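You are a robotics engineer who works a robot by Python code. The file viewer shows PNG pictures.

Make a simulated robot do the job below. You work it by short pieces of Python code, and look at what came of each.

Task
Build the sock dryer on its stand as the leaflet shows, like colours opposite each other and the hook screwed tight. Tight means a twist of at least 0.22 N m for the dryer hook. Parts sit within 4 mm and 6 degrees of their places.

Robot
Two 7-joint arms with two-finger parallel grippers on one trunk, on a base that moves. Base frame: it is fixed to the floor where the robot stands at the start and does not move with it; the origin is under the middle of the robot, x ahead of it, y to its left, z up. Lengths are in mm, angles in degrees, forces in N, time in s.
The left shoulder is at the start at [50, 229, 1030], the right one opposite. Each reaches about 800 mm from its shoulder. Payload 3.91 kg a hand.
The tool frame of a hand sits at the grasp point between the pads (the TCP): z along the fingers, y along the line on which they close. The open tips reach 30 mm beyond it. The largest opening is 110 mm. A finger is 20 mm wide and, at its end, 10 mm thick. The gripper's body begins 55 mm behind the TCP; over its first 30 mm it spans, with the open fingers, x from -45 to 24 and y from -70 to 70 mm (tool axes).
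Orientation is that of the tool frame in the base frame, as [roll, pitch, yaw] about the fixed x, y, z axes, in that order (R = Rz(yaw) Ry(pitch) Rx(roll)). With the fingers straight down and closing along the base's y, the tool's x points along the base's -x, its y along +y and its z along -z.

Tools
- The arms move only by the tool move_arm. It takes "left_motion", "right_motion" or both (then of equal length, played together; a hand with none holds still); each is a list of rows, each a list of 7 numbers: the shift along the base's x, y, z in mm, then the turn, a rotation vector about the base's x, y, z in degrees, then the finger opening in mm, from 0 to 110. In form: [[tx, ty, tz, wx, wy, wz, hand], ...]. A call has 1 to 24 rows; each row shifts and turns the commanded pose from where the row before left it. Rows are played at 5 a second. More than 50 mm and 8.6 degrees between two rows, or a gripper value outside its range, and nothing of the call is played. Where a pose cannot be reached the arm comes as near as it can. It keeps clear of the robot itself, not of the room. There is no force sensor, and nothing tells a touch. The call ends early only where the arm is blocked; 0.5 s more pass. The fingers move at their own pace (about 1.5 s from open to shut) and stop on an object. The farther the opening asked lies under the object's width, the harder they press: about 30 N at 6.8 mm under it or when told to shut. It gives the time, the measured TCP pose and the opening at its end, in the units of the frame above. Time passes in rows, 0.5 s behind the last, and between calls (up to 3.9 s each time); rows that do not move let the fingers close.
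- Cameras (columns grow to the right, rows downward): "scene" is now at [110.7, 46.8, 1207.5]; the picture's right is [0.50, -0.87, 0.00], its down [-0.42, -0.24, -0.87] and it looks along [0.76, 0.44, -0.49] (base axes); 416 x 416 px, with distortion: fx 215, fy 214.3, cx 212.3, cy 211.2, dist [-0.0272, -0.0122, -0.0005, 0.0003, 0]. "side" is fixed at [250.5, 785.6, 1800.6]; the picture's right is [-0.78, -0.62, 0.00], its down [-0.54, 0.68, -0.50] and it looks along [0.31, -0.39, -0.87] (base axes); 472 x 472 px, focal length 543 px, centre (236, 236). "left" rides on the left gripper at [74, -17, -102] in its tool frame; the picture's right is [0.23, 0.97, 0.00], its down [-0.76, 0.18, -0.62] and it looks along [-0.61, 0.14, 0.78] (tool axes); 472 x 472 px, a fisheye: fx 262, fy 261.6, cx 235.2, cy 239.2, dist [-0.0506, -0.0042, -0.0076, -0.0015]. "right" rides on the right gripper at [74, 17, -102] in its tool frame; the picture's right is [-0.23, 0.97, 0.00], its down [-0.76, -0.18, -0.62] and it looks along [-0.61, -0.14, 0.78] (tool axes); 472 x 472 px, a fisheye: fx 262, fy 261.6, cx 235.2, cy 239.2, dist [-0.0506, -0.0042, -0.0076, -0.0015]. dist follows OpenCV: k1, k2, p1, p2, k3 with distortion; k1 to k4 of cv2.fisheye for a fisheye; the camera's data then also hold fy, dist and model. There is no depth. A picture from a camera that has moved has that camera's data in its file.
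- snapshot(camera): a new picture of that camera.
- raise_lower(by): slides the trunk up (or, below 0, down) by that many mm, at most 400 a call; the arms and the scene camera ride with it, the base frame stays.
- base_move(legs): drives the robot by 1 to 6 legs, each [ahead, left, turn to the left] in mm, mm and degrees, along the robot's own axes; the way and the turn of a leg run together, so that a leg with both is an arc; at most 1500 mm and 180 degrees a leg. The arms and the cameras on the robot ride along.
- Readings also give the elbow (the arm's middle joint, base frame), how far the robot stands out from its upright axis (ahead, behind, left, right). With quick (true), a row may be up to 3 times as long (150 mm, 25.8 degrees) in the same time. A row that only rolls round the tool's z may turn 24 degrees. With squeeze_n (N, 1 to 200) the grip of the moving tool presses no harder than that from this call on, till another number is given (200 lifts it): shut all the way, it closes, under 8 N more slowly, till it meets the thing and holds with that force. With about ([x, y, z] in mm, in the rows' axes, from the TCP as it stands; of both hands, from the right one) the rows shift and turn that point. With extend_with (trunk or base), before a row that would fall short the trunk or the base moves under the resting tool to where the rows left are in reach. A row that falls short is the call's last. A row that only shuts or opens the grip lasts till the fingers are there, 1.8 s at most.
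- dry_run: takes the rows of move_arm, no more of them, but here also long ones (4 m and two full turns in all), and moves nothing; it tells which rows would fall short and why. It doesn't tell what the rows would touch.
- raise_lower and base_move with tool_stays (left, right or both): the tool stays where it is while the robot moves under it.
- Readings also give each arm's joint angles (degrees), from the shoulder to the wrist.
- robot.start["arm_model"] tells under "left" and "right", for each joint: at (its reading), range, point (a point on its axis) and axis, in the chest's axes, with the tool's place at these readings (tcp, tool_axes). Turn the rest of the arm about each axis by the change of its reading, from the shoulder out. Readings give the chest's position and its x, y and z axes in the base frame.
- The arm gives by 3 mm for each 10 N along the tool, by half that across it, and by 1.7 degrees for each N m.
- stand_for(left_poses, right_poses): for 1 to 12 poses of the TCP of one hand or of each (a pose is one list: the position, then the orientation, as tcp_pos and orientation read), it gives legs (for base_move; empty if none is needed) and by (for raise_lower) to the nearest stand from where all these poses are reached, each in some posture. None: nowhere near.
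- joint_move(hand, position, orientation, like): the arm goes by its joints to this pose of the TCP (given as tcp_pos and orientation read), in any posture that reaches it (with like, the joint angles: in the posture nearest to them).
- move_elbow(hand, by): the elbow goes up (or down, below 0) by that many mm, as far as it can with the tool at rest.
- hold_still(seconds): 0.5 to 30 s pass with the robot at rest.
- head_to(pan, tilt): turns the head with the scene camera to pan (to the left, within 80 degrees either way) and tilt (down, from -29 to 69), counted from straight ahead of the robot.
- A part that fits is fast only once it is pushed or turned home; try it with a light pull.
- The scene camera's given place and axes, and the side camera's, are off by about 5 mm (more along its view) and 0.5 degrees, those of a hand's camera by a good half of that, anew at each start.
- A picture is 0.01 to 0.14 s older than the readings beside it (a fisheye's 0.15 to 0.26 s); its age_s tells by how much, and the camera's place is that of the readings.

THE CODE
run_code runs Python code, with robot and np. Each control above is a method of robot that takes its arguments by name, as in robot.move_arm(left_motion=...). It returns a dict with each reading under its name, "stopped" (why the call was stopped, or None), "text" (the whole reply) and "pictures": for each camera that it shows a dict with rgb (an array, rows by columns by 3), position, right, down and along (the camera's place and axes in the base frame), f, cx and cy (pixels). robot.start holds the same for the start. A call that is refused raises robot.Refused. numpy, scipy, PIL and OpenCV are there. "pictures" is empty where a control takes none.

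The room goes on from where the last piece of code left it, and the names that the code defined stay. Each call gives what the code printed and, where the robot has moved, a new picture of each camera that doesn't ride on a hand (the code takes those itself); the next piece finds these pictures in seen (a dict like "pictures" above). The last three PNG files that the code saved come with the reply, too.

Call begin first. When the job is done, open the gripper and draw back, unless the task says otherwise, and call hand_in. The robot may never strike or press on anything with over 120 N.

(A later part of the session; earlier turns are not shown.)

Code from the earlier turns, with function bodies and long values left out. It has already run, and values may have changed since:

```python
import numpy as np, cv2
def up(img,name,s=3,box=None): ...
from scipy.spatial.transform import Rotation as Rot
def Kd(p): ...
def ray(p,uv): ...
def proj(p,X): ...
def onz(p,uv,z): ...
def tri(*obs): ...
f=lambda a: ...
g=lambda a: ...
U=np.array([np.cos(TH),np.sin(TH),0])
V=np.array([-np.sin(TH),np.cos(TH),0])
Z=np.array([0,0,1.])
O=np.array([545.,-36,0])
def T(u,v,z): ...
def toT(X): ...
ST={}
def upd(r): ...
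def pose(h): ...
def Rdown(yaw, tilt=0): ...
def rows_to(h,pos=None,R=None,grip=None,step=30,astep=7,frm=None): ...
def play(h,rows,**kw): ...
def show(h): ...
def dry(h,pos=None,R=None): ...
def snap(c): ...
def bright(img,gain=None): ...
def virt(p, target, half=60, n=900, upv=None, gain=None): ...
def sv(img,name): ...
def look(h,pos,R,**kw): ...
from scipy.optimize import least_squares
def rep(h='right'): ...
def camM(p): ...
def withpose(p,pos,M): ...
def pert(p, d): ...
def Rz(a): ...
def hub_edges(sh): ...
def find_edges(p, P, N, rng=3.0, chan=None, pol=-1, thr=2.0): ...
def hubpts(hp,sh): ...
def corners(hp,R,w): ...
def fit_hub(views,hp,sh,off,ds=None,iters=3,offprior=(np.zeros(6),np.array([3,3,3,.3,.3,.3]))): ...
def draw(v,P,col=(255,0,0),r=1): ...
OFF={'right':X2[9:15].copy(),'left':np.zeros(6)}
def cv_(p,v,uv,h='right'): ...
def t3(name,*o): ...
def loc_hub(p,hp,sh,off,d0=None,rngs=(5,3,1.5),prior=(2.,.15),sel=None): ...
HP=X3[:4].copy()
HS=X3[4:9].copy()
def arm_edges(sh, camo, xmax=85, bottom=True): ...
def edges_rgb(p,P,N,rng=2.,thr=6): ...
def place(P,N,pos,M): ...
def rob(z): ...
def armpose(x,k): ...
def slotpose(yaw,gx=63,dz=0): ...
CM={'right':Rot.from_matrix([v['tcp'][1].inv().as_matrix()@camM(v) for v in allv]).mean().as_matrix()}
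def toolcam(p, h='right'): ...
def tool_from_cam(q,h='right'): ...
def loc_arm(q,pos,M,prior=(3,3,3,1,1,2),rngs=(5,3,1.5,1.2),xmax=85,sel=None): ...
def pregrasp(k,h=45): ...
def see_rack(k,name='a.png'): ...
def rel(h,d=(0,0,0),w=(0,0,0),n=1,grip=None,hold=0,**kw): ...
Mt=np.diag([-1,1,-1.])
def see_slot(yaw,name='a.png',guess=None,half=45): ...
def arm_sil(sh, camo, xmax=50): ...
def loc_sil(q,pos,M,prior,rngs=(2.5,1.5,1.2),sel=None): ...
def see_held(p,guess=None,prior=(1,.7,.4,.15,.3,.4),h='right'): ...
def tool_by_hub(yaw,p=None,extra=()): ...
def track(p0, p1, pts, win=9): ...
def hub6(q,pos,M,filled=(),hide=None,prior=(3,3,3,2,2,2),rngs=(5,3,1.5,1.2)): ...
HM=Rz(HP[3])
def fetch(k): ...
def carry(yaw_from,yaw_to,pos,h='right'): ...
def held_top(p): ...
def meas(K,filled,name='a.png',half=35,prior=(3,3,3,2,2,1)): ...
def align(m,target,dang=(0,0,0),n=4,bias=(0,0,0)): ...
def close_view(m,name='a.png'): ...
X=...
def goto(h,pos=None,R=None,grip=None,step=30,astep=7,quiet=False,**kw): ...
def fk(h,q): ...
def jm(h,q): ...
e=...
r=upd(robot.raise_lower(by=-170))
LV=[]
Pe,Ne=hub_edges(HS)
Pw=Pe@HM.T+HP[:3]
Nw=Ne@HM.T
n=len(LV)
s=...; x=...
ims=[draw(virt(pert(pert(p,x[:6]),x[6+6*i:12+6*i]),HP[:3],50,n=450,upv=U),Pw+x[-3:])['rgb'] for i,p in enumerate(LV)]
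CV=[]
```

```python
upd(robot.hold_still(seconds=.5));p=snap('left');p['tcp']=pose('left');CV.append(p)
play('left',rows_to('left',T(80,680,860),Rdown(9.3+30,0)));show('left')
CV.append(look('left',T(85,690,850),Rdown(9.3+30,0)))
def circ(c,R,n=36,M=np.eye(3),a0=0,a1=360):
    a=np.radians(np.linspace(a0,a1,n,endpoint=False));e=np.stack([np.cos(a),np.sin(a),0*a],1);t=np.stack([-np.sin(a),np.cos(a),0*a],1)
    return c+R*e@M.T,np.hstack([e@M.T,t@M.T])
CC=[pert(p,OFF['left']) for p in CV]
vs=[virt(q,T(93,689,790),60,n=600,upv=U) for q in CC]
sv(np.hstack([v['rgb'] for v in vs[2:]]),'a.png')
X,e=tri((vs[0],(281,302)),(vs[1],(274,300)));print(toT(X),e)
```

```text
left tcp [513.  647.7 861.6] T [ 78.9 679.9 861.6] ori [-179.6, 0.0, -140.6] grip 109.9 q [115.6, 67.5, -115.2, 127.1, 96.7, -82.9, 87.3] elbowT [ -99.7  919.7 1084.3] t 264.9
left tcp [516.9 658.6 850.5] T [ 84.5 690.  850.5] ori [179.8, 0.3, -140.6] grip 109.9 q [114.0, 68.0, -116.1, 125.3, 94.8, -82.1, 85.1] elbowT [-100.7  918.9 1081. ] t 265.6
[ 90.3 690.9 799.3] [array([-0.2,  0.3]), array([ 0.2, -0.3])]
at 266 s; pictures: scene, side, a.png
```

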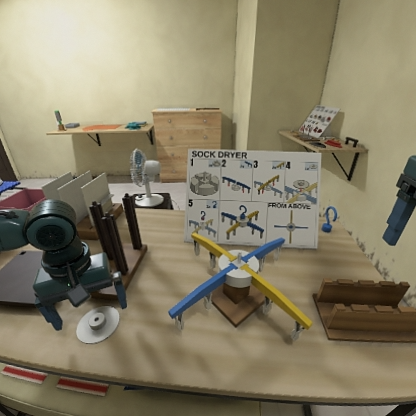

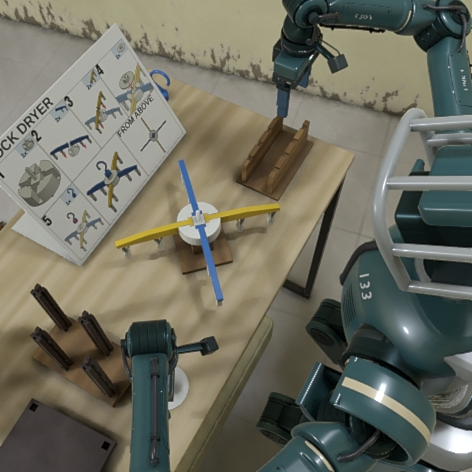

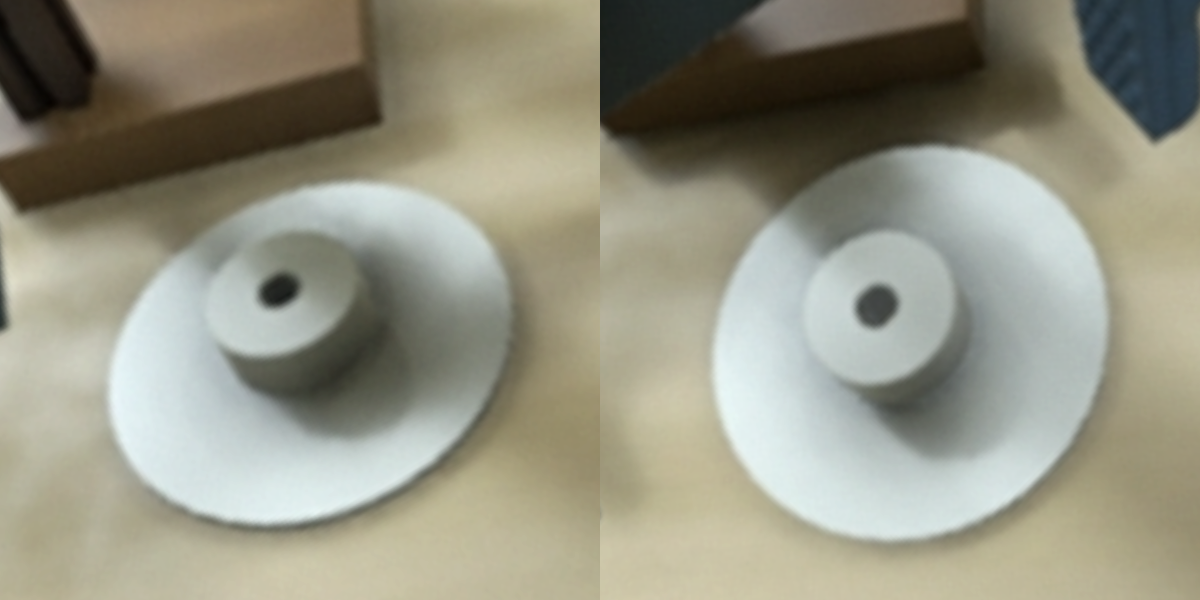

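```python
def cap_edges(c,sh,M=np.eye(3)):
    R1,R2,R3,H=sh  # c: centre of the boss's top
    a=circ(c-H*M[:,2],R1,60,M);b=circ(c,R2,36,M);d=circ(c,R3,16,M)
    return np.vstack([a[0],b[0],d[0]]),np.vstack([a[1],b[1],d[1]])
X,e=tri((vs[0],(281,302)),(vs[1],(274,300)),(vs[2],(278,290)),(vs[3],(276,305)));print(toT(X),e)
x=np.r_[X,43,16,4.5,14,np.zeros(24)]
for rg in(4,3,2,1.5):
    obs=[edges_rgb(pert(q,x[7+6*i:13+6*i]),*cap_edges(x[:3],x[3:7]),rng=rg,thr=8) for i,q in enumerate(CC)]
    def res(x):
        r=[];P,N=cap_edges(x[:3],x[3:7])
        for i,q in enumerate(CC):
            d=x[7+6*i:13+6*i];r+=[d[:3]/.7,d[3:]/.08];e,nn,ok,_=obs[i]
            r.append(rob(((proj(pert(q,d),P)-e)*nn).sum(1)[ok]/max(.3,rg/5)))
        return np.concatenate(r)
    s=least_squares(res,x);x=s.x
print(toT(x[:3]),x[3:7].round(2),x[7:].reshape(-1,6).round(2))
CAP=x[:3].copy();CS=x[3:7].copy();XC=x
ims=[draw(virt(pert(q,x[7+6*i:13+6*i]),CAP-[0,0,8],50,n=600,upv=U),cap_edges(CAP,CS)[0])['rgb'] for i,q in enumerate(CC)]
sv(np.hstack(ims[2:]),'a.png')
# table height from the post rack's foot
print(toT(tri((vs[2],(381,121)),(vs[3],(384,69)),(vs[1],(388,38)))[0]))
```

```text
[ 90.9 691.7 796.2] [array([-1.1,  1.8]), array([1.9, 2.4]), array([-1.4,  0.6]), array([ 0.5, -4.8])]
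[ 90.8 691.8 795.7] [42.72 15.64  4.17 13.7 ] [[ 0.15 -0.26 -0.14  0.02  0.02  0.01]
 [-0.   -0.43 -0.2   0.04  0.03  0.02]
 [ 0.43 -0.02  0.22  0.06  0.04  0.03]
 [-0.66  0.45 -0.08 -0.01  0.01  0.02]]
[152.2 671.6 780.9]
at 266 s; pictures: a.png
```

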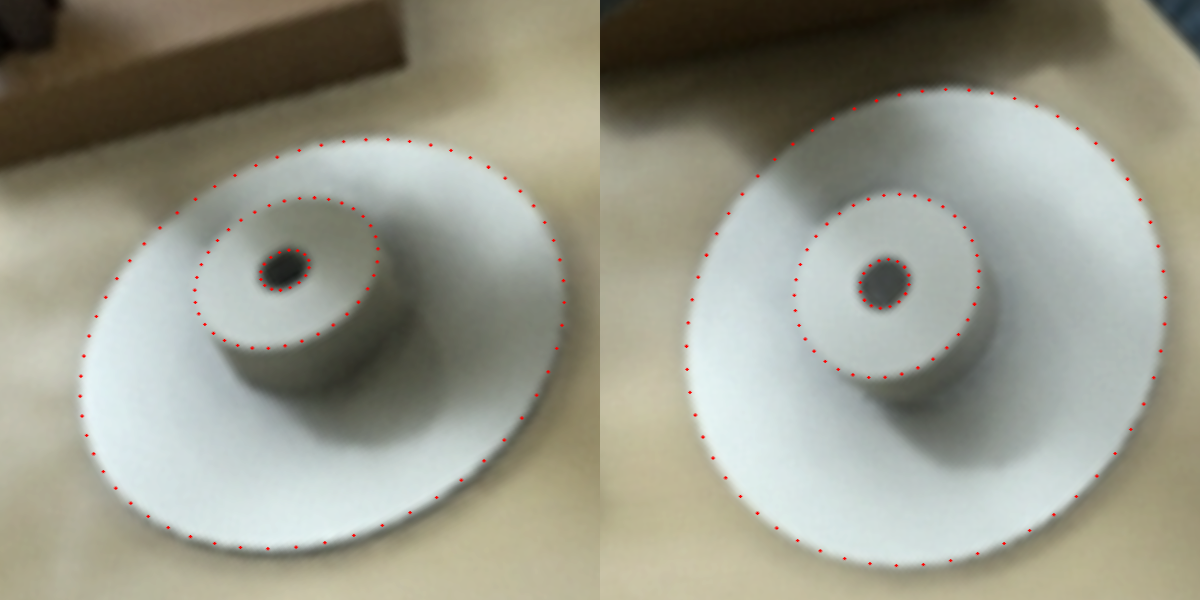

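```python
def loc_cap(q,c,M=np.eye(3),prior=(3,3,3,.1,.1),rngs=(4,2,1.2),sel=None):
    x=np.zeros(5);prior=np.array(prior,float)
    ps=lambda x:(c+x[:3],M@Rot.from_rotvec([x[3],x[4],0],degrees=True).as_matrix())
    for rg in rngs:
        a,b_=ps(x);P,N=cap_edges(a,CS,b_);e,nn,ok,_=edges_rgb(q,P,N,rng=rg,thr=8)
        if sel is not None: ok&=sel(P,a)
        def zf(x):
            a,b_=ps(x);return ((proj(q,cap_edges(a,CS,b_)[0])-e)*nn).sum(1)[ok]
        x=least_squares(lambda x:np.r_[x/prior,rob(zf(x)/max(.25,rg/5))],x).x
    z=zf(x);a,b_=ps(x)
    return a,b_,cap_edges(a,CS,b_)[0],(x.round(2).tolist(),int((abs(z)<.4).sum()),round(float(np.median(abs(z))),2))
def see_cap(name='a.png'):
    upd(robot.hold_still(seconds=.5));p=snap('left');q=pert(p,OFF['left'])
    a,b_,P,info=loc_cap(q,CAP);tp,tR=tool_from_cam(q,'left');d=a+[0,0,18.5]-tp
    print(info,'to go',toT(d+O),'tool axis',tR.apply([0,0,1]).round(3))
    sv(draw(virt(q,a,55,n=800,upv=U),P)['rgb'],name);return d,p
goto('left',CAP+[0,0,42],Rdown(9.3+30),grip=48)
d,p=see_cap()
rel('left',d+[0,0,2],n=5);d,p=see_cap('b.png');show('left')
```

```text
left tcp [524.5 663.2 835.9] T [ 92.8 693.3 835.9] ori [-179.9, -0.2, -140.7] grip 48.3 q [111.9, 67.3, -116.6, 123.3, 93.8, -80.3, 83.8] elbowT [ -99.3  921.  1074.5] t 267.1
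([0.58, -0.52, -1.0, -0.05, -0.02], 83, 0.16) to go [ -2.7  -0.9 -22.3] tool axis [-0.003 -0.003 -1.   ]
([1.22, -0.27, -0.65, 0.01, -0.05], 77, 0.17) to go [ 0.6  1.3 -3.5] tool axis [-0.005 -0.003 -1.   ]
left tcp [521.6 659.9 817.8] T [ 89.4 690.5 817.8] ori [179.9, -0.2, -140.8] grip 48.3 q [109.3, 67.1, -117.6, 123.9, 91.1, -77.9, 85.0] elbowT [ -95.5  918.  1067.9] t 269.3
at 269 s; pictures: scene, side, a.png, b.png
```

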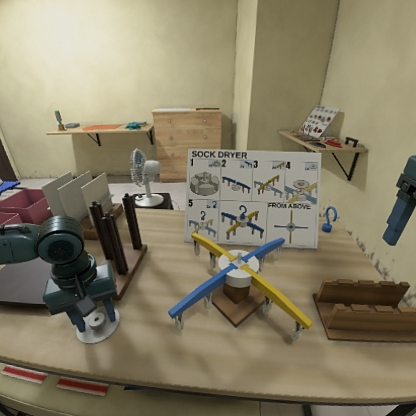

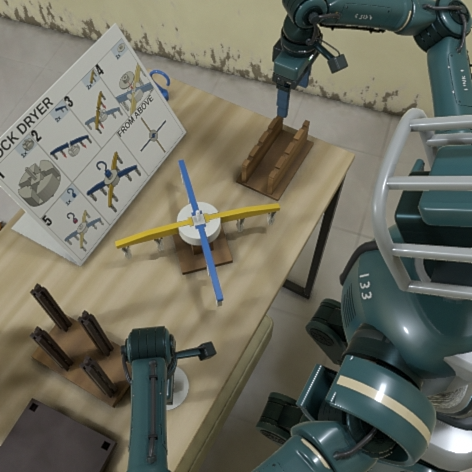

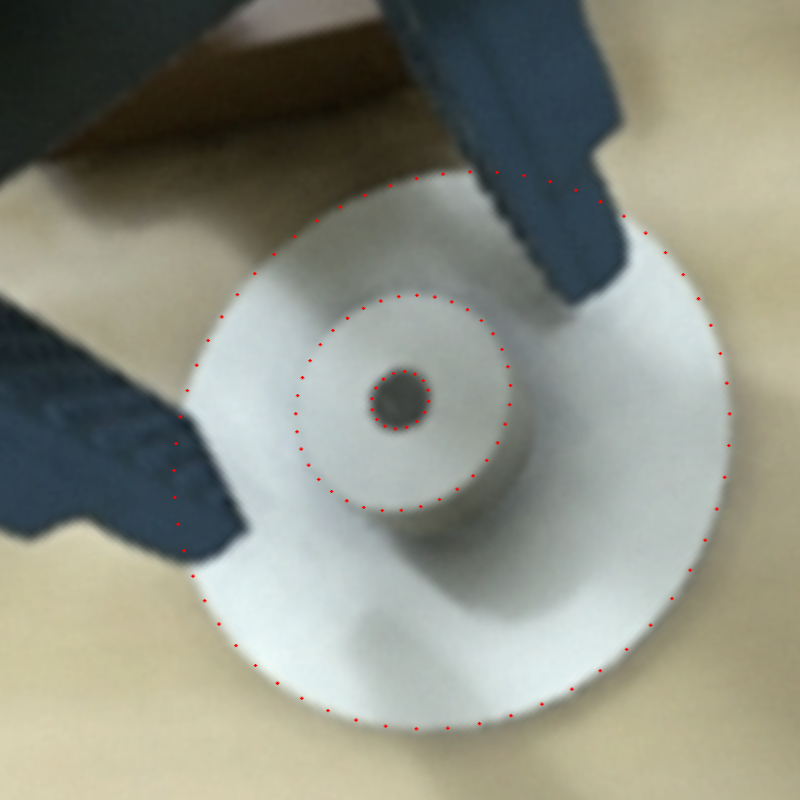

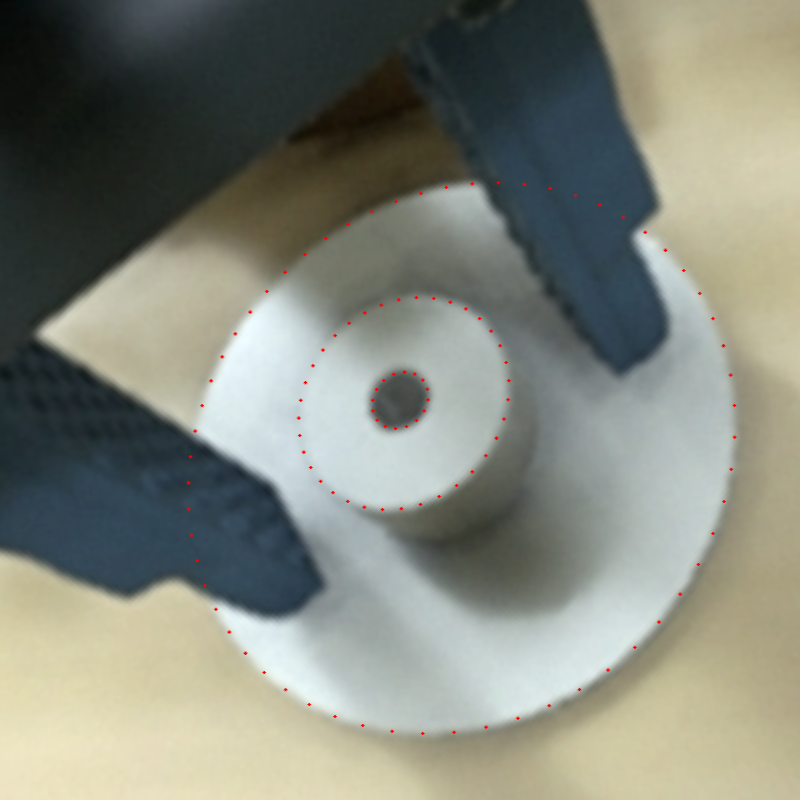

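```python
rel('left',0.5*U+1.1*V-3*Z,n=2)
rel('left',grip=0,hold=2);print(ST['left_grip_width']);d,p=see_cap()
rel('left',[0,0,15],n=3);rel('left',-15*U-25*V+[0,0,160],n=7)
goto('left',T(120,560,1010),Rdown(9.3))
upd(robot.hold_still(seconds=.5));p=snap('left');t=toolcam(p,'left')
def notfinger(P,a): 
    Q=P-a;r=np.hypot(Q[:,0],Q[:,1]);return (r<6)|((r<20)&(np.abs(Q[:,1])<11))|((r>30)&(Q[:,0]>12))
a,b_,P,info=loc_cap(t,np.array([0,0,18.8]),Mt,prior=(2,1,1,.5,.5),sel=notfinger);print(a.round(2),info)
CAPT=(a,b_)
sv(draw(virt(t,a,55,n=800,upv=np.array([-1.,0,0])),P)['rgb'],'b.png')
```

```text
28.7
([-0.29, 0.29, 1.03, 0.03, -0.03], 75, 0.12) to go [ 0.6  0.4 -0.2] tool axis [-0.004 -0.002 -1.   ]
left tcp [ 573.7  535.6 1009. ] T [ 120.7  559.4 1009. ] ori [179.8, 0.0, -170.6] grip 28.7 q [123.7, 39.9, -99.8, 107.1, 118.0, -94.4, 66.2] elbowT [ -16.7  824.6 1167.8] t 276.1
[-3.900e-01 -1.000e-02  1.816e+01] ([-0.39, -0.01, -0.64, 0.01, -1.0], 44, 0.17)
at 277 s; pictures: scene, side, a.png, b.png
```

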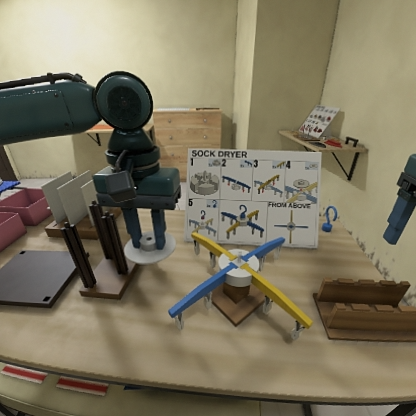

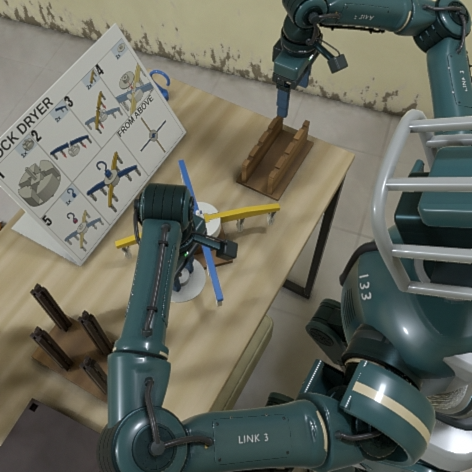

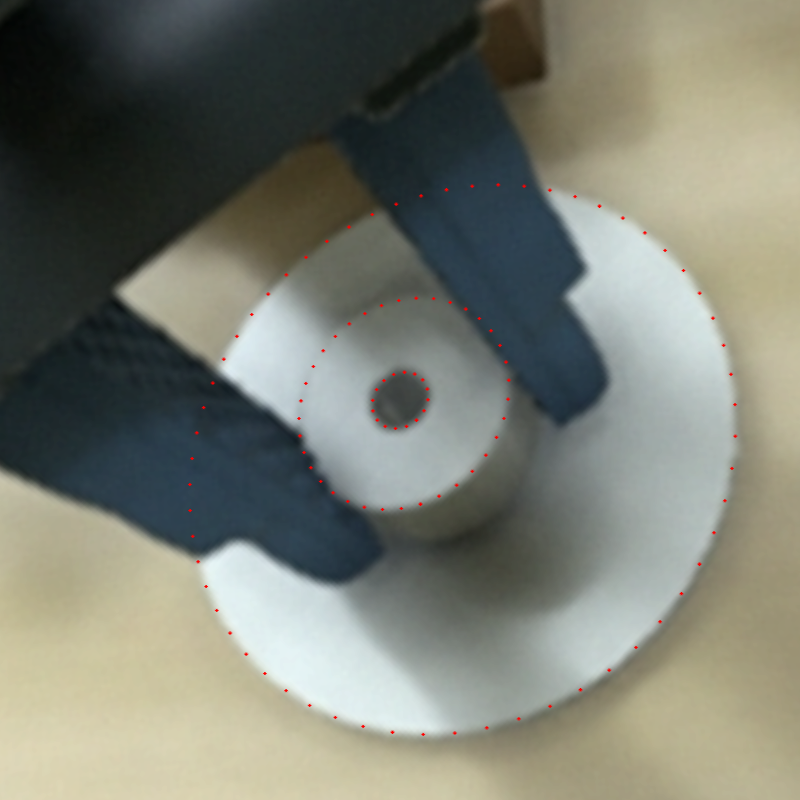

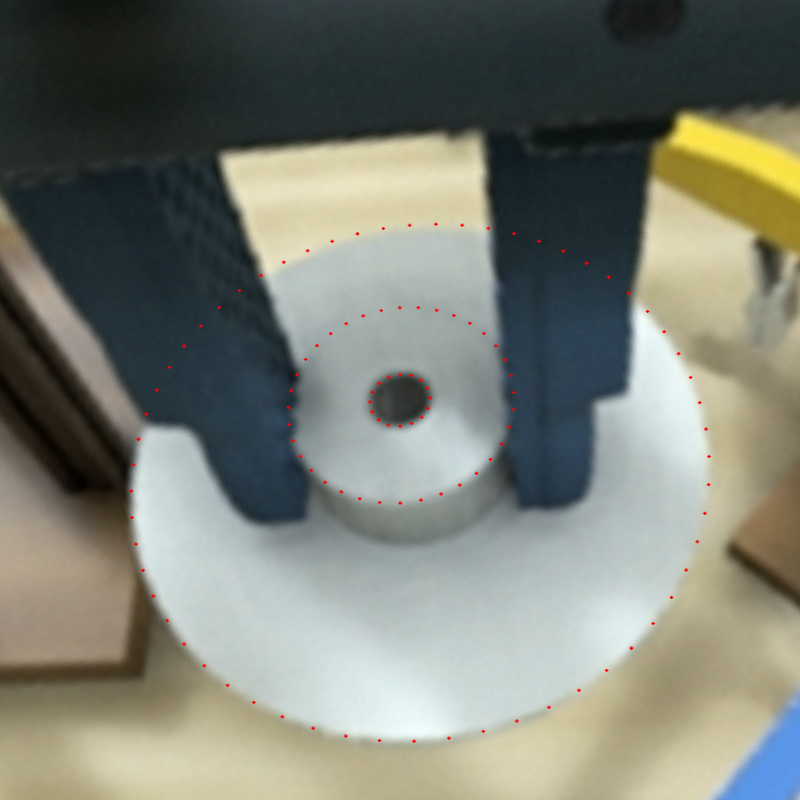

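```python
HP4=HP[:3]+[0.4,0.1,0.2]
CT=np.array([-0.6,0,18.5])
def hub_rim(q,block,prior=(3,3,.7),rngs=(4,2,1.2),start=None):
    # rim arcs of the hub that the cap (centre, radius) does not hide
    a=np.array([k*90+b for k in range(4) for b in np.arange(12,79,2.)])+HP[3];a=np.radians(a)
    e_=np.stack([np.cos(a),np.sin(a),0*a],1);P=HP4+HS[0]*e_;N=e_
    x=np.zeros(3) if start is None else start;prior=np.array(prior)
    for rg in rngs:
        c0,Rb=block;o=q['position'];s_=(c0[2]-o[2])/(P[:,2]-o[2]);I=o+(P+x-o)*s_[:,None]
        vis=np.linalg.norm((I-c0)[:,:2],axis=1)>Rb+1.5+rg*.5
        e,nn,ok,mag=find_edges(q,P+x,N,rng=rg,chan=[.3,.3,.4],thr=3);ok&=vis
        zf=lambda x:((proj(q,P+x)-e)*nn).sum(1)[ok]
        s=least_squares(lambda x:np.r_[x/prior,rob(zf(x)/max(.25,rg/5))],x);x=s.x
    z=zf(x)
    return HP4+x,(P+x)[ok],(x.round(2).tolist(),int(ok.sum()),round(float(np.median(abs(z))),2),np.sqrt(np.diag(np.linalg.inv(s.jac.T@s.jac))).round(2).tolist())
def see_capover(name='a.png'):
    upd(robot.hold_still(seconds=.5));p=snap('left');q=pert(p,OFF['left']);tp,tR=tool_from_cam(q,'left')
    c=tp+tR.apply(CT);under=tp+tR.apply(CT+[0,0,17.3])
    hc,P,info=hub_rim(q,(c-[0,0,13.7],42.7))
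    a,b_,P2,inf2=loc_cap(toolcam(p,'left'),CT,Mt,prior=(2,1,1,.2,.2),sel=notfinger)
    e=toT(under-hc+O);print(info,'cap in grip',inf2[0],'| underside-hub',e,'axis',tR.apply([0,0,1]).round(3),'z',ST['left_tcp_pos'][2])
    v=virt(q,hc+[0,0,20],65,n=900,upv=U);draw(v,P);draw(v,tp+tR.apply(P2),(0,200,0));sv(v['rgb'],name)
    return under-hc
goto('left',HP4+[0,0,110],Rdown(9.3),quiet=True)
goto('left',HP4+[0,0,36+45],Rdown(9.3),step=10)
e=see_capover()
```

```text
left tcp [665.1 392.3 972.4] T [187.7 403.3 972.4] ori [-179.8, 0.2, -170.7] grip 28.7 q [114.7, 9.6, -100.4, 79.2, 114.9, -88.7, 67.2] elbowT [  53.4  677.3 1157.8] t 279.3
([-1.16, -0.77, -0.14], 46, 0.1, [0.09, 0.07, 0.51]) cap in grip [-0.13, 0.14, 0.58, -0.07, -0.17] | underside-hub [ 1.6  0.4 45.8] axis [ 0.004 -0.006 -1.   ] z 972.6
at 280 s; pictures: scene, side, a.png
```

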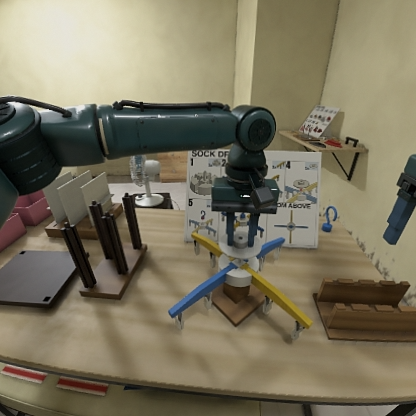

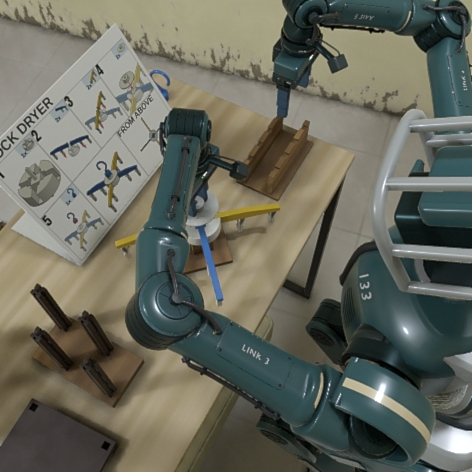

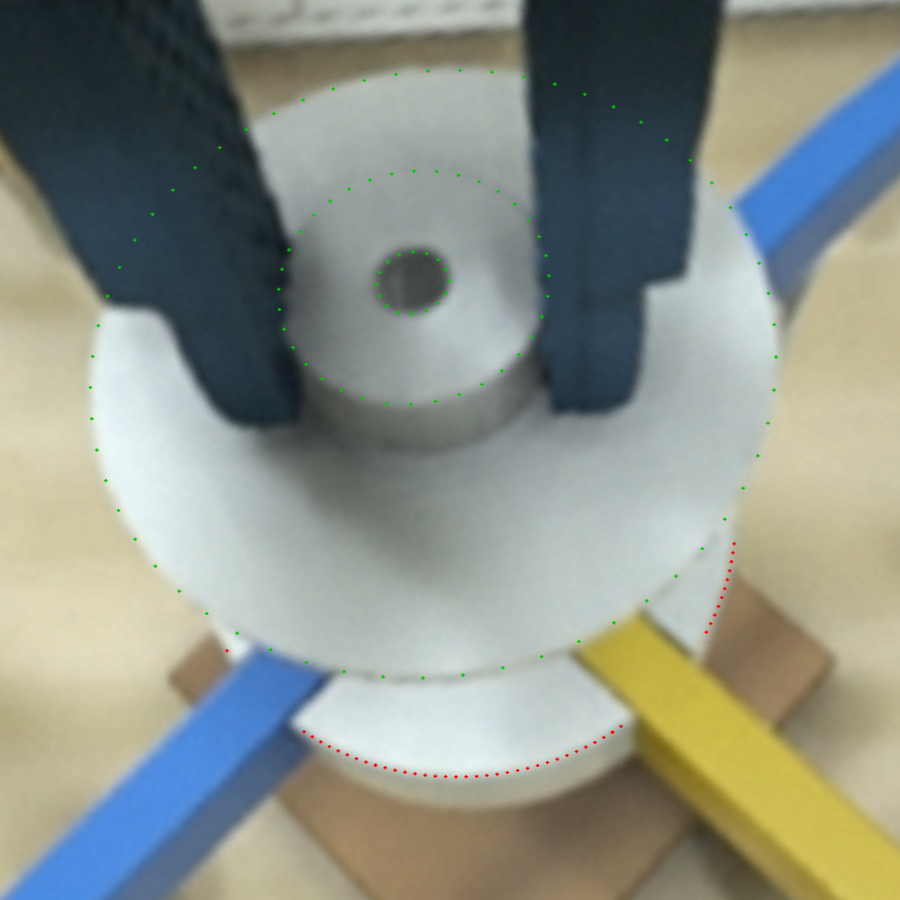

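```python
rel('left',[-e[0],-e[1],32.5-e[2]],n=4);e=see_capover()
if np.hypot(*e[:2])>0.35:
    rel('left',[-.7*e[0],-.7*e[1],0],n=1);e=see_capover()
```

```text
([-0.32, -2.47, -0.14], 40, 0.29, [0.13, 0.11, 0.63]) cap in grip [-0.19, 0.13, 0.66, -0.06, -0.17] | underside-hub [-0.2  0.6 32.3] axis [ 0.005 -0.006 -1.   ] z 959.1
([0.42, -0.51, -0.24], 40, 0.21, [0.13, 0.09, 0.61]) cap in grip [-0.18, 0.12, 0.61, -0.04, -0.16] | underside-hub [-1.3  0.1 32.9] axis [ 0.006 -0.006 -1.   ] z 958.4
at 282 s; pictures: scene, side, a.png
```

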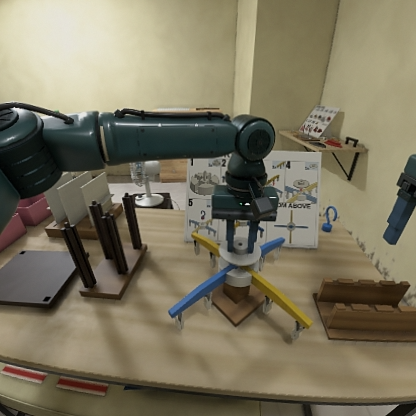

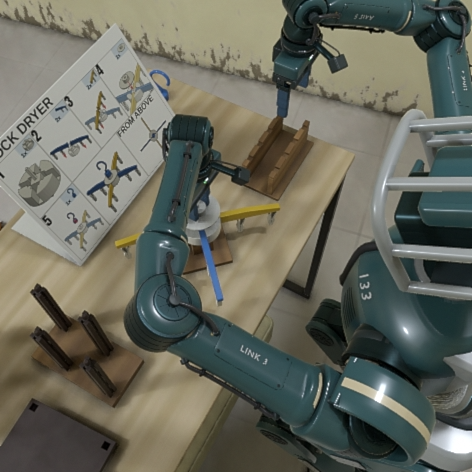

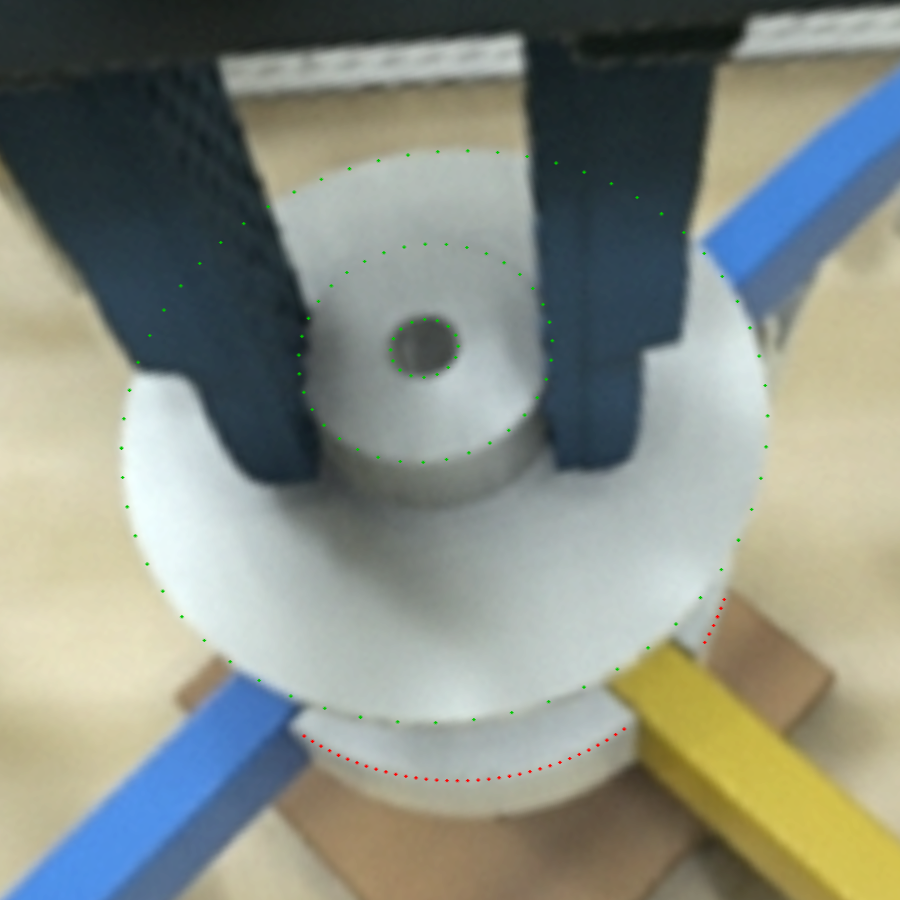

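```python
rel('left',0.35*U+[0,0,-1],n=1,hold=1);rel('left',[0,0,-5],n=5);e=see_capover()
```

```text
([0.11, -1.32, 0.0], 35, 0.27, [0.14, 0.11, 0.61]) cap in grip [-0.1, 0.09, 0.43, -0.1, -0.21] | underside-hub [-0.5  0.3 27.1] axis [ 0.005 -0.007 -1.   ] z 953.2
at 285 s; pictures: scene, side, a.png
```

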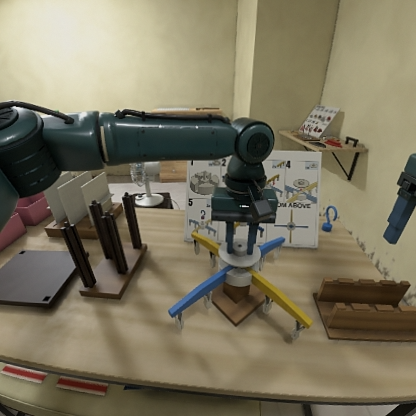

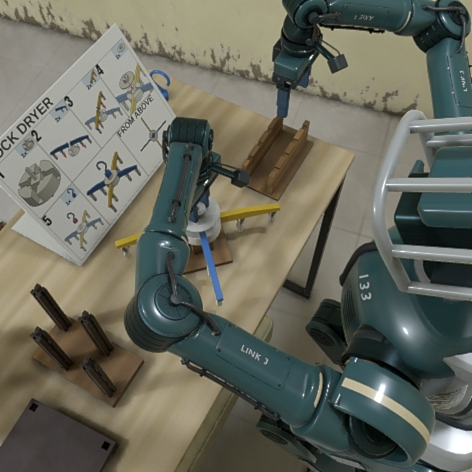

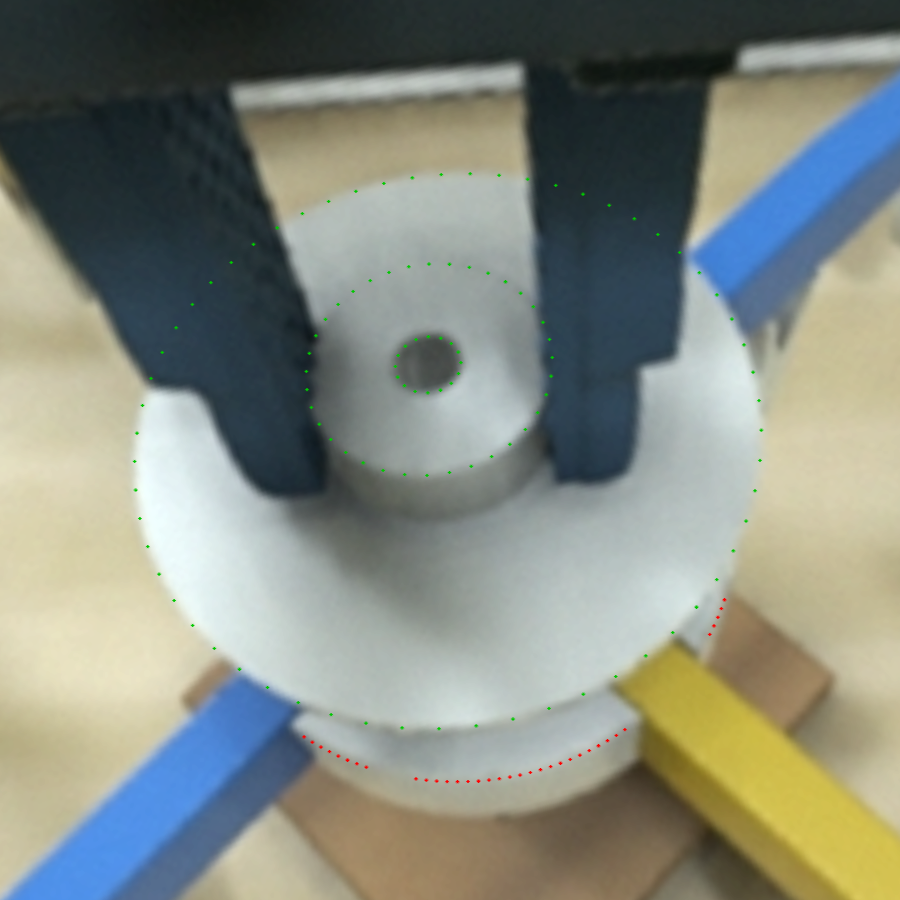

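```python
z0=ST['left_tcp_pos'][2];cmd=0
for dz in(3,5,8):
    rel('left',[0,0,-dz],n=4);cmd+=dz;upd(robot.hold_still(seconds=.5));lag=ST['left_tcp_pos'][2]-(z0-cmd);print(dz,ST['left_tcp_pos'],'lag',round(lag,1))
    if lag>2: break
p=snap('left');t=toolcam(p,'left');sv(virt(t,CT,50,n=800,upv=np.array([-1.,0,0]))['rgb'],'a.png')
```

```text
3 [663.2, 391.4, 950.1] lag -0.1
5 [664.8, 391.3, 945.2] lag 0.0
8 [665.1, 391.1, 935.9] lag -1.3
at 289 s; pictures: scene, side, a.png
```

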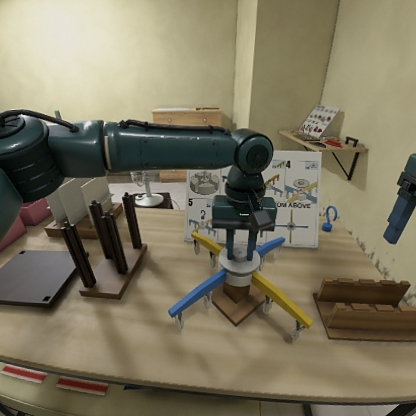

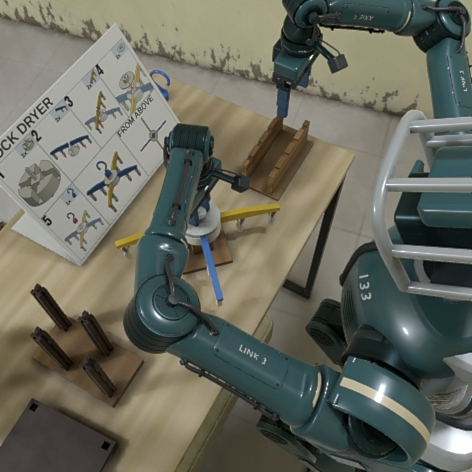

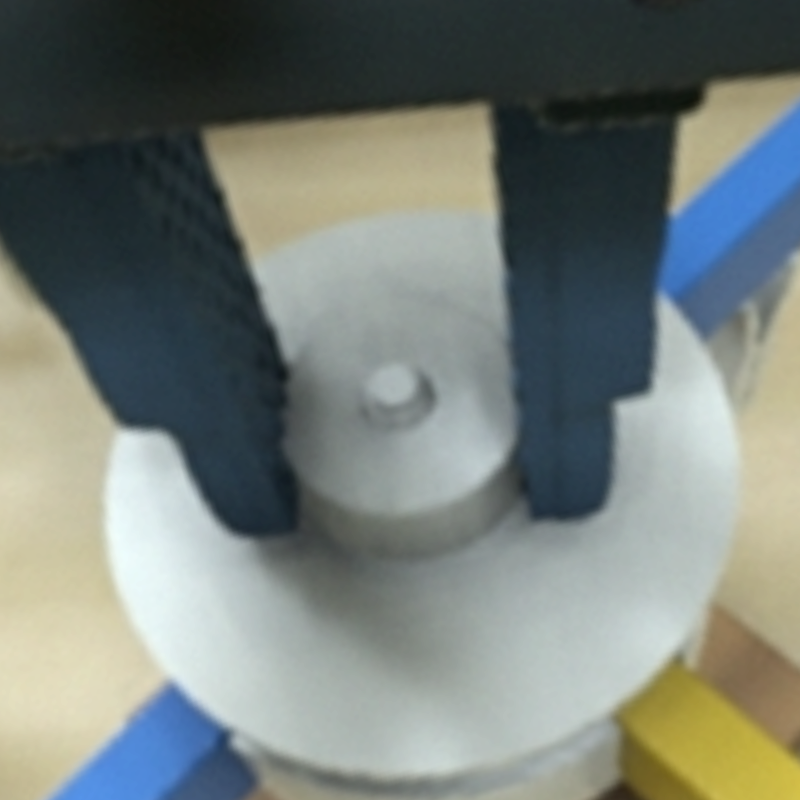

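```python
for dz in(7,2,2,2):
    rel('left',[0,0,-dz],n=3);cmd+=dz;upd(robot.hold_still(seconds=.5));p=snap('left');lag=ST['left_tcp_pos'][2]-(z0-cmd);print(dz,ST['left_tcp_pos'],'lag',round(lag,1),p['position'][2]-102)
    if lag>2.2: break
t=toolcam(p,'left');sv(virt(t,CT,50,n=800,upv=np.array([-1.,0,0]))['rgb'],'a.png')
print(loc_cap(t,CT,Mt,prior=(2,1,1,.2,.2),sel=notfinger)[3])
```

```text
7 [664.4, 391.7, 930.7] lag 0.5 929.7
2 [664.6, 391.1, 928.5] lag 0.3 927.5
2 [663.7, 390.1, 928.0] lag 1.8 927.0
2 [663.6, 390.2, 927.8] lag 3.6 926.4000000000001
([0.14, -0.35, -0.65, 0.11, -0.19], 31, 0.23)
at 295 s; pictures: scene, side, a.png
```

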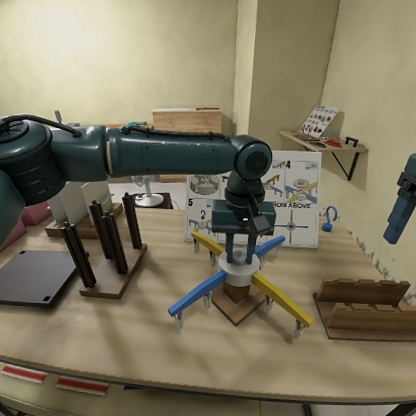

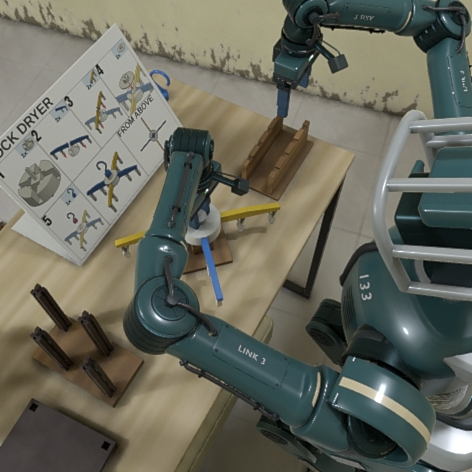

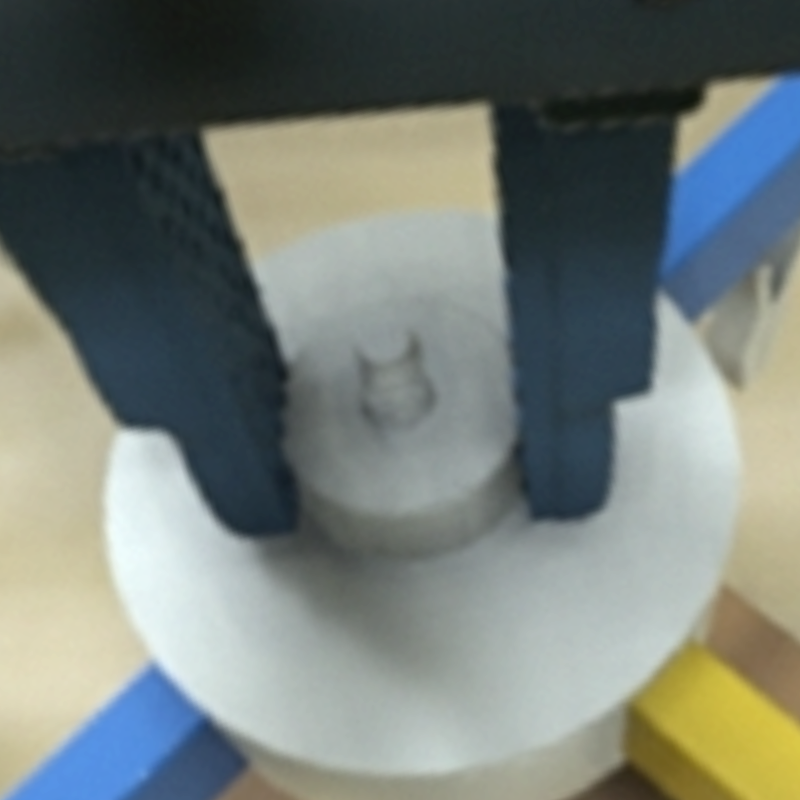

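```python
rel('left',[0,0,3],n=2)
rel('left',grip=35,hold=1);rel('left',grip=70,hold=1)
rel('left',[0,0,45],n=5)
p=look('left',T(150,410,965),Rdown(9.3,45),grip=110);PC1=p
sv(virt(pert(p,OFF['left']),HP4+[0,0,5],65,n=1000,upv=Z)['rgb'],'a.png')
```

```text
left tcp [628.7 393.6 964.5] T [152.  410.4 964.5] ori [-179.3, 45.0, -170.6] grip 109.6 q [129.9, 11.7, -111.0, 119.4, 74.2, -73.2, 111.1] elbowT [  15.1  684.6 1222.3] t 300.7
at 301 s; pictures: scene, side, a.png
```

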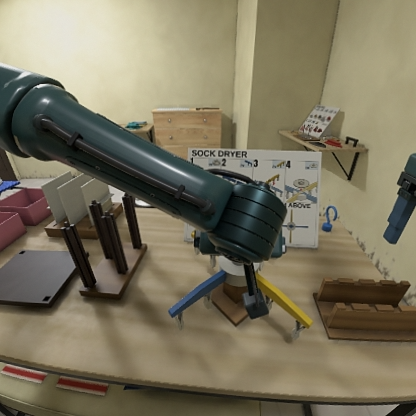

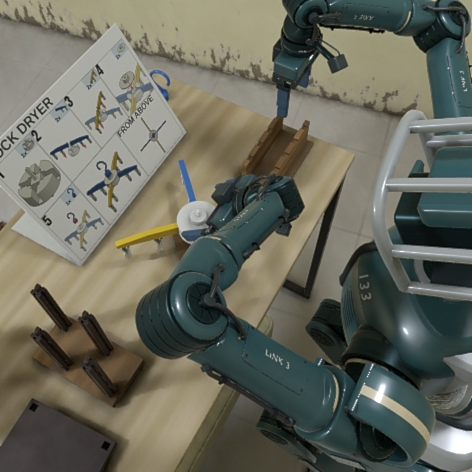

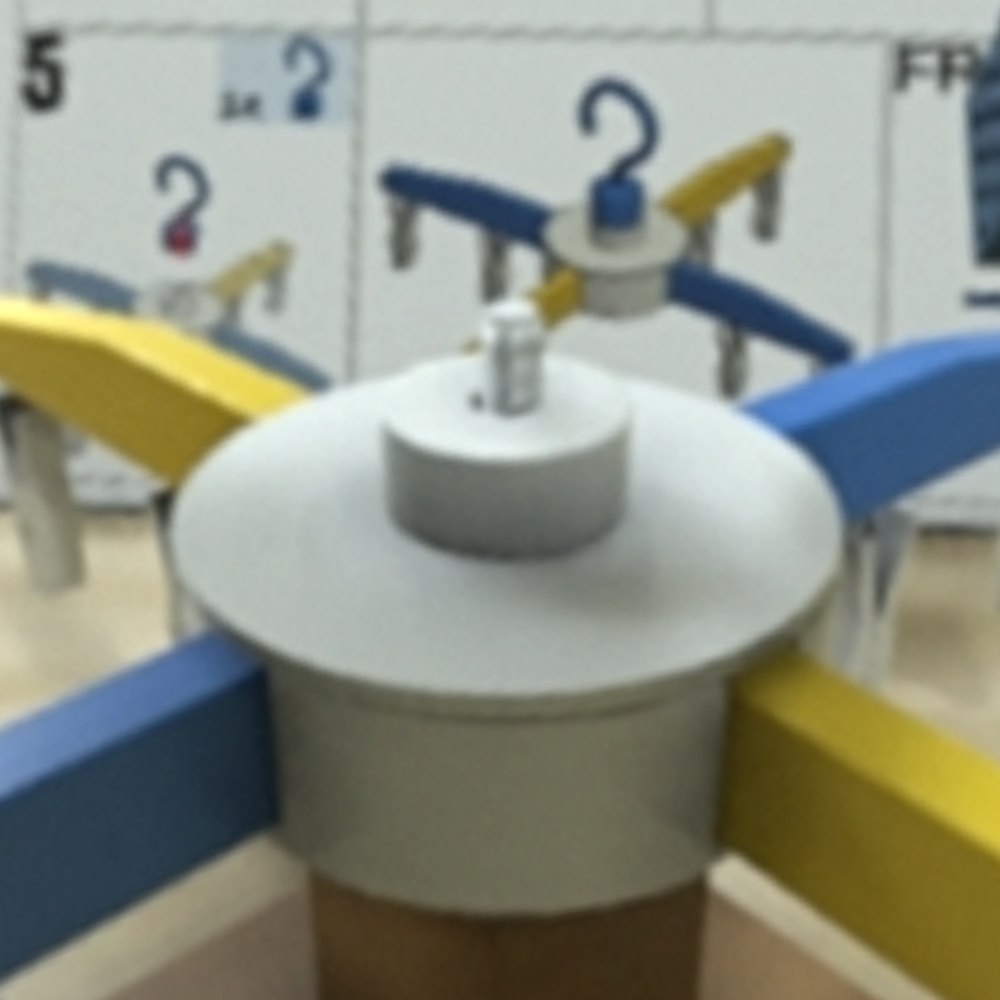

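```python
goto('left',T(100,450,1030),Rdown(9.3,10),quiet=True)
goto('left',T(60,620,1080),Rdown(9.3))
KV=[]
KV.append(look('right',T(370,40,930),Rdown(9.3,45),grip=110))
KV.append(look('right',T(400,-10,900),Rdown(9.3+35,45)))
KC=[pert(p,OFF['right']) for p in KV]
ks=[virt(q,T(496,74,825),70,n=700,upv=Z) for q in KC]
sv(np.hstack([v['rgb'] for v in ks]),'a.png')
up(np.ascontiguousarray(bright(KV[1]['rgb'])[::-1,::-1]),'b.png',2)
```

```text
left tcp [ 503.7  585.4 1080.3] T [  59.7  619.9 1080.3] ori [-179.9, 0.4, -171.0] grip 109.6 q [135.1, 51.5, -96.1, 112.2, 127.4, -105.6, 64.3] elbowT [ -79.2  868.9 1174.6] t 304.5
right tcp [902.3  62.3 928.3] T [368.5  39.3 928.3] ori [-179.9, 44.7, -170.6] grip 110.3 q [98.3, 57.5, -96.6, 82.5, -107.8, 51.2, -147.7] elbowT [ -45.4  -67.3 1057.5] t 307.0
right tcp [914.4  49.2 918.9] T [378.3  24.4 918.9] ori [179.9, 45.2, -159.3] grip 110.3 q [98.3, 57.7, -98.9, 74.6, -90.4, 44.4, -172.7] elbowT [ -46.3  -69.9 1050.8] t 308.2
clock: 308.2
left_tcp_pos: [504.2, 585.9, 1080.7]
left_orientation: [180.0, 0.4, -170.9]
left_grip_width: 109.6
left_joint angles: [134.9, 51.6, -96.2, 112.4, 127.2, -105.5, 64.4]
left_elbow: [328.8, 810.6, 1173.8]
right_tcp_pos: [914.4, 49.2, 918.9]
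right_orientation: [179.9, 45.2, -159.3]
right_grip_width: 110.3
right_joint angles: [98.3, 57.7, -98.9, 74.6, -90.4, 44.4, -172.7]
right_elbow: [510.6, -112.5, 1050.8]
right hand out of reach, approached as far as the arm can: row 2 (row 2: joint 7 at its end (1 is at the shoulder); short by 5.0 mm and 3.0 degrees)
right joints allow a turn about the tool's z of: [340.0, 0.0]
trunk travel left (down, up): [-251.0, 252.0]
robot x, y, heading: [202.4, 327.3, 9.3]
stands out: [696.0, 295.0, 522.0, 542.0]
chest position: [204.1, 327.7, 1031.3]
chest axes: [[0.9871, 0.1599, 0.0001], [-0.1599, 0.9871, -0.0001], [-0.0001, 0.0001, 1.0]]
head pan, tilt: [5.0, 30.0]
Traceback (most recent call last):
  File "code68", line 6, in <module>
    KV.append(look('right',T(400,-10,900),Rdown(9.3+35,45)))
              ~~~~^^^^^^^^^^^^^^^^^^^^^^^^^^^^^^^^^^^^^^^^^
  File "code8", line 4, in look
    goto(h,pos,R,**kw);upd(robot.hold_still(seconds=0.5));p=snap(h);p['tcp']=pose(h);return p
    ~~~~^^^^^^^^^^^^^^
  File "code51", line 7, in goto
    if e>8 or ea>3: print(r['text']);raise RuntimeError('fell short %.1f mm %.1f deg'%(e,ea))
                                     ^^^^^^^^^^^^^^^^^^^^^^^^^^^^^^^^^^^^^^^^^^^^^^^^^^^^^^^^
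RuntimeError: fell short 44.8 mm 23.5 deg
at 308 s; pictures: scene, side
```

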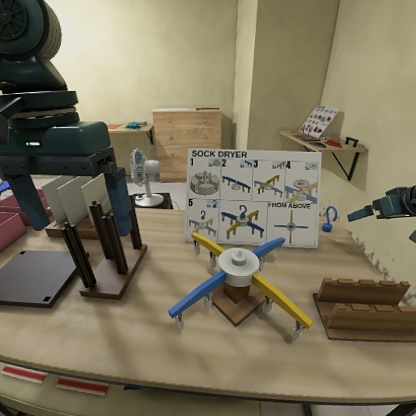

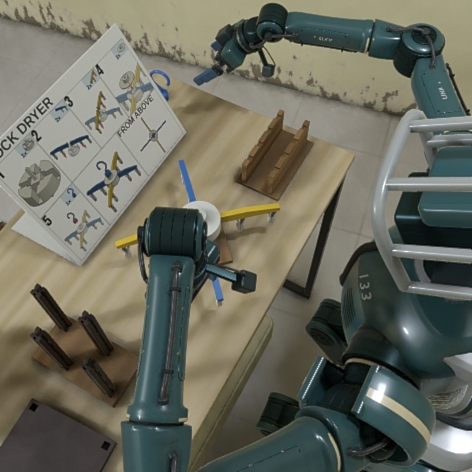

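```python
play('right',rows_to('right',T(400,20,900),Rdown(9.3,45)));show('right')
KV.append(look('right',T(430,10,870),Rdown(9.3,50)))
KC=[pert(p,OFF['right']) for p in KV]
ks=[virt(q,T(496,74,825),70,n=700,upv=Z) for q in KC]
sv(np.hstack([v['rgb'] for v in ks]),'a.png')
up(np.ascontiguousarray(bright(KV[1]['rgb'])[::-1,::-1]),'b.png',2)
```

```text
right tcp [935.8  48.6 901.1] T [399.3  20.3 901.1] ori [179.7, 45.0, -171.1] grip 110.3 q [97.6, 52.7, -102.1, 71.3, -102.0, 43.7, -153.4] elbowT [ -23.   -52.4 1054.9] t 309.2
right tcp [968.1  45.1 868.8] T [430.6  11.7 868.8] ori [-179.8, 49.8, -170.6] grip 110.3 q [91.5, 48.5, -101.4, 62.0, -102.4, 33.7, -156.4] elbowT [  -6.3  -32.8 1033. ] t 310.1
at 311 s; pictures: scene, side, a.png, b.png
```

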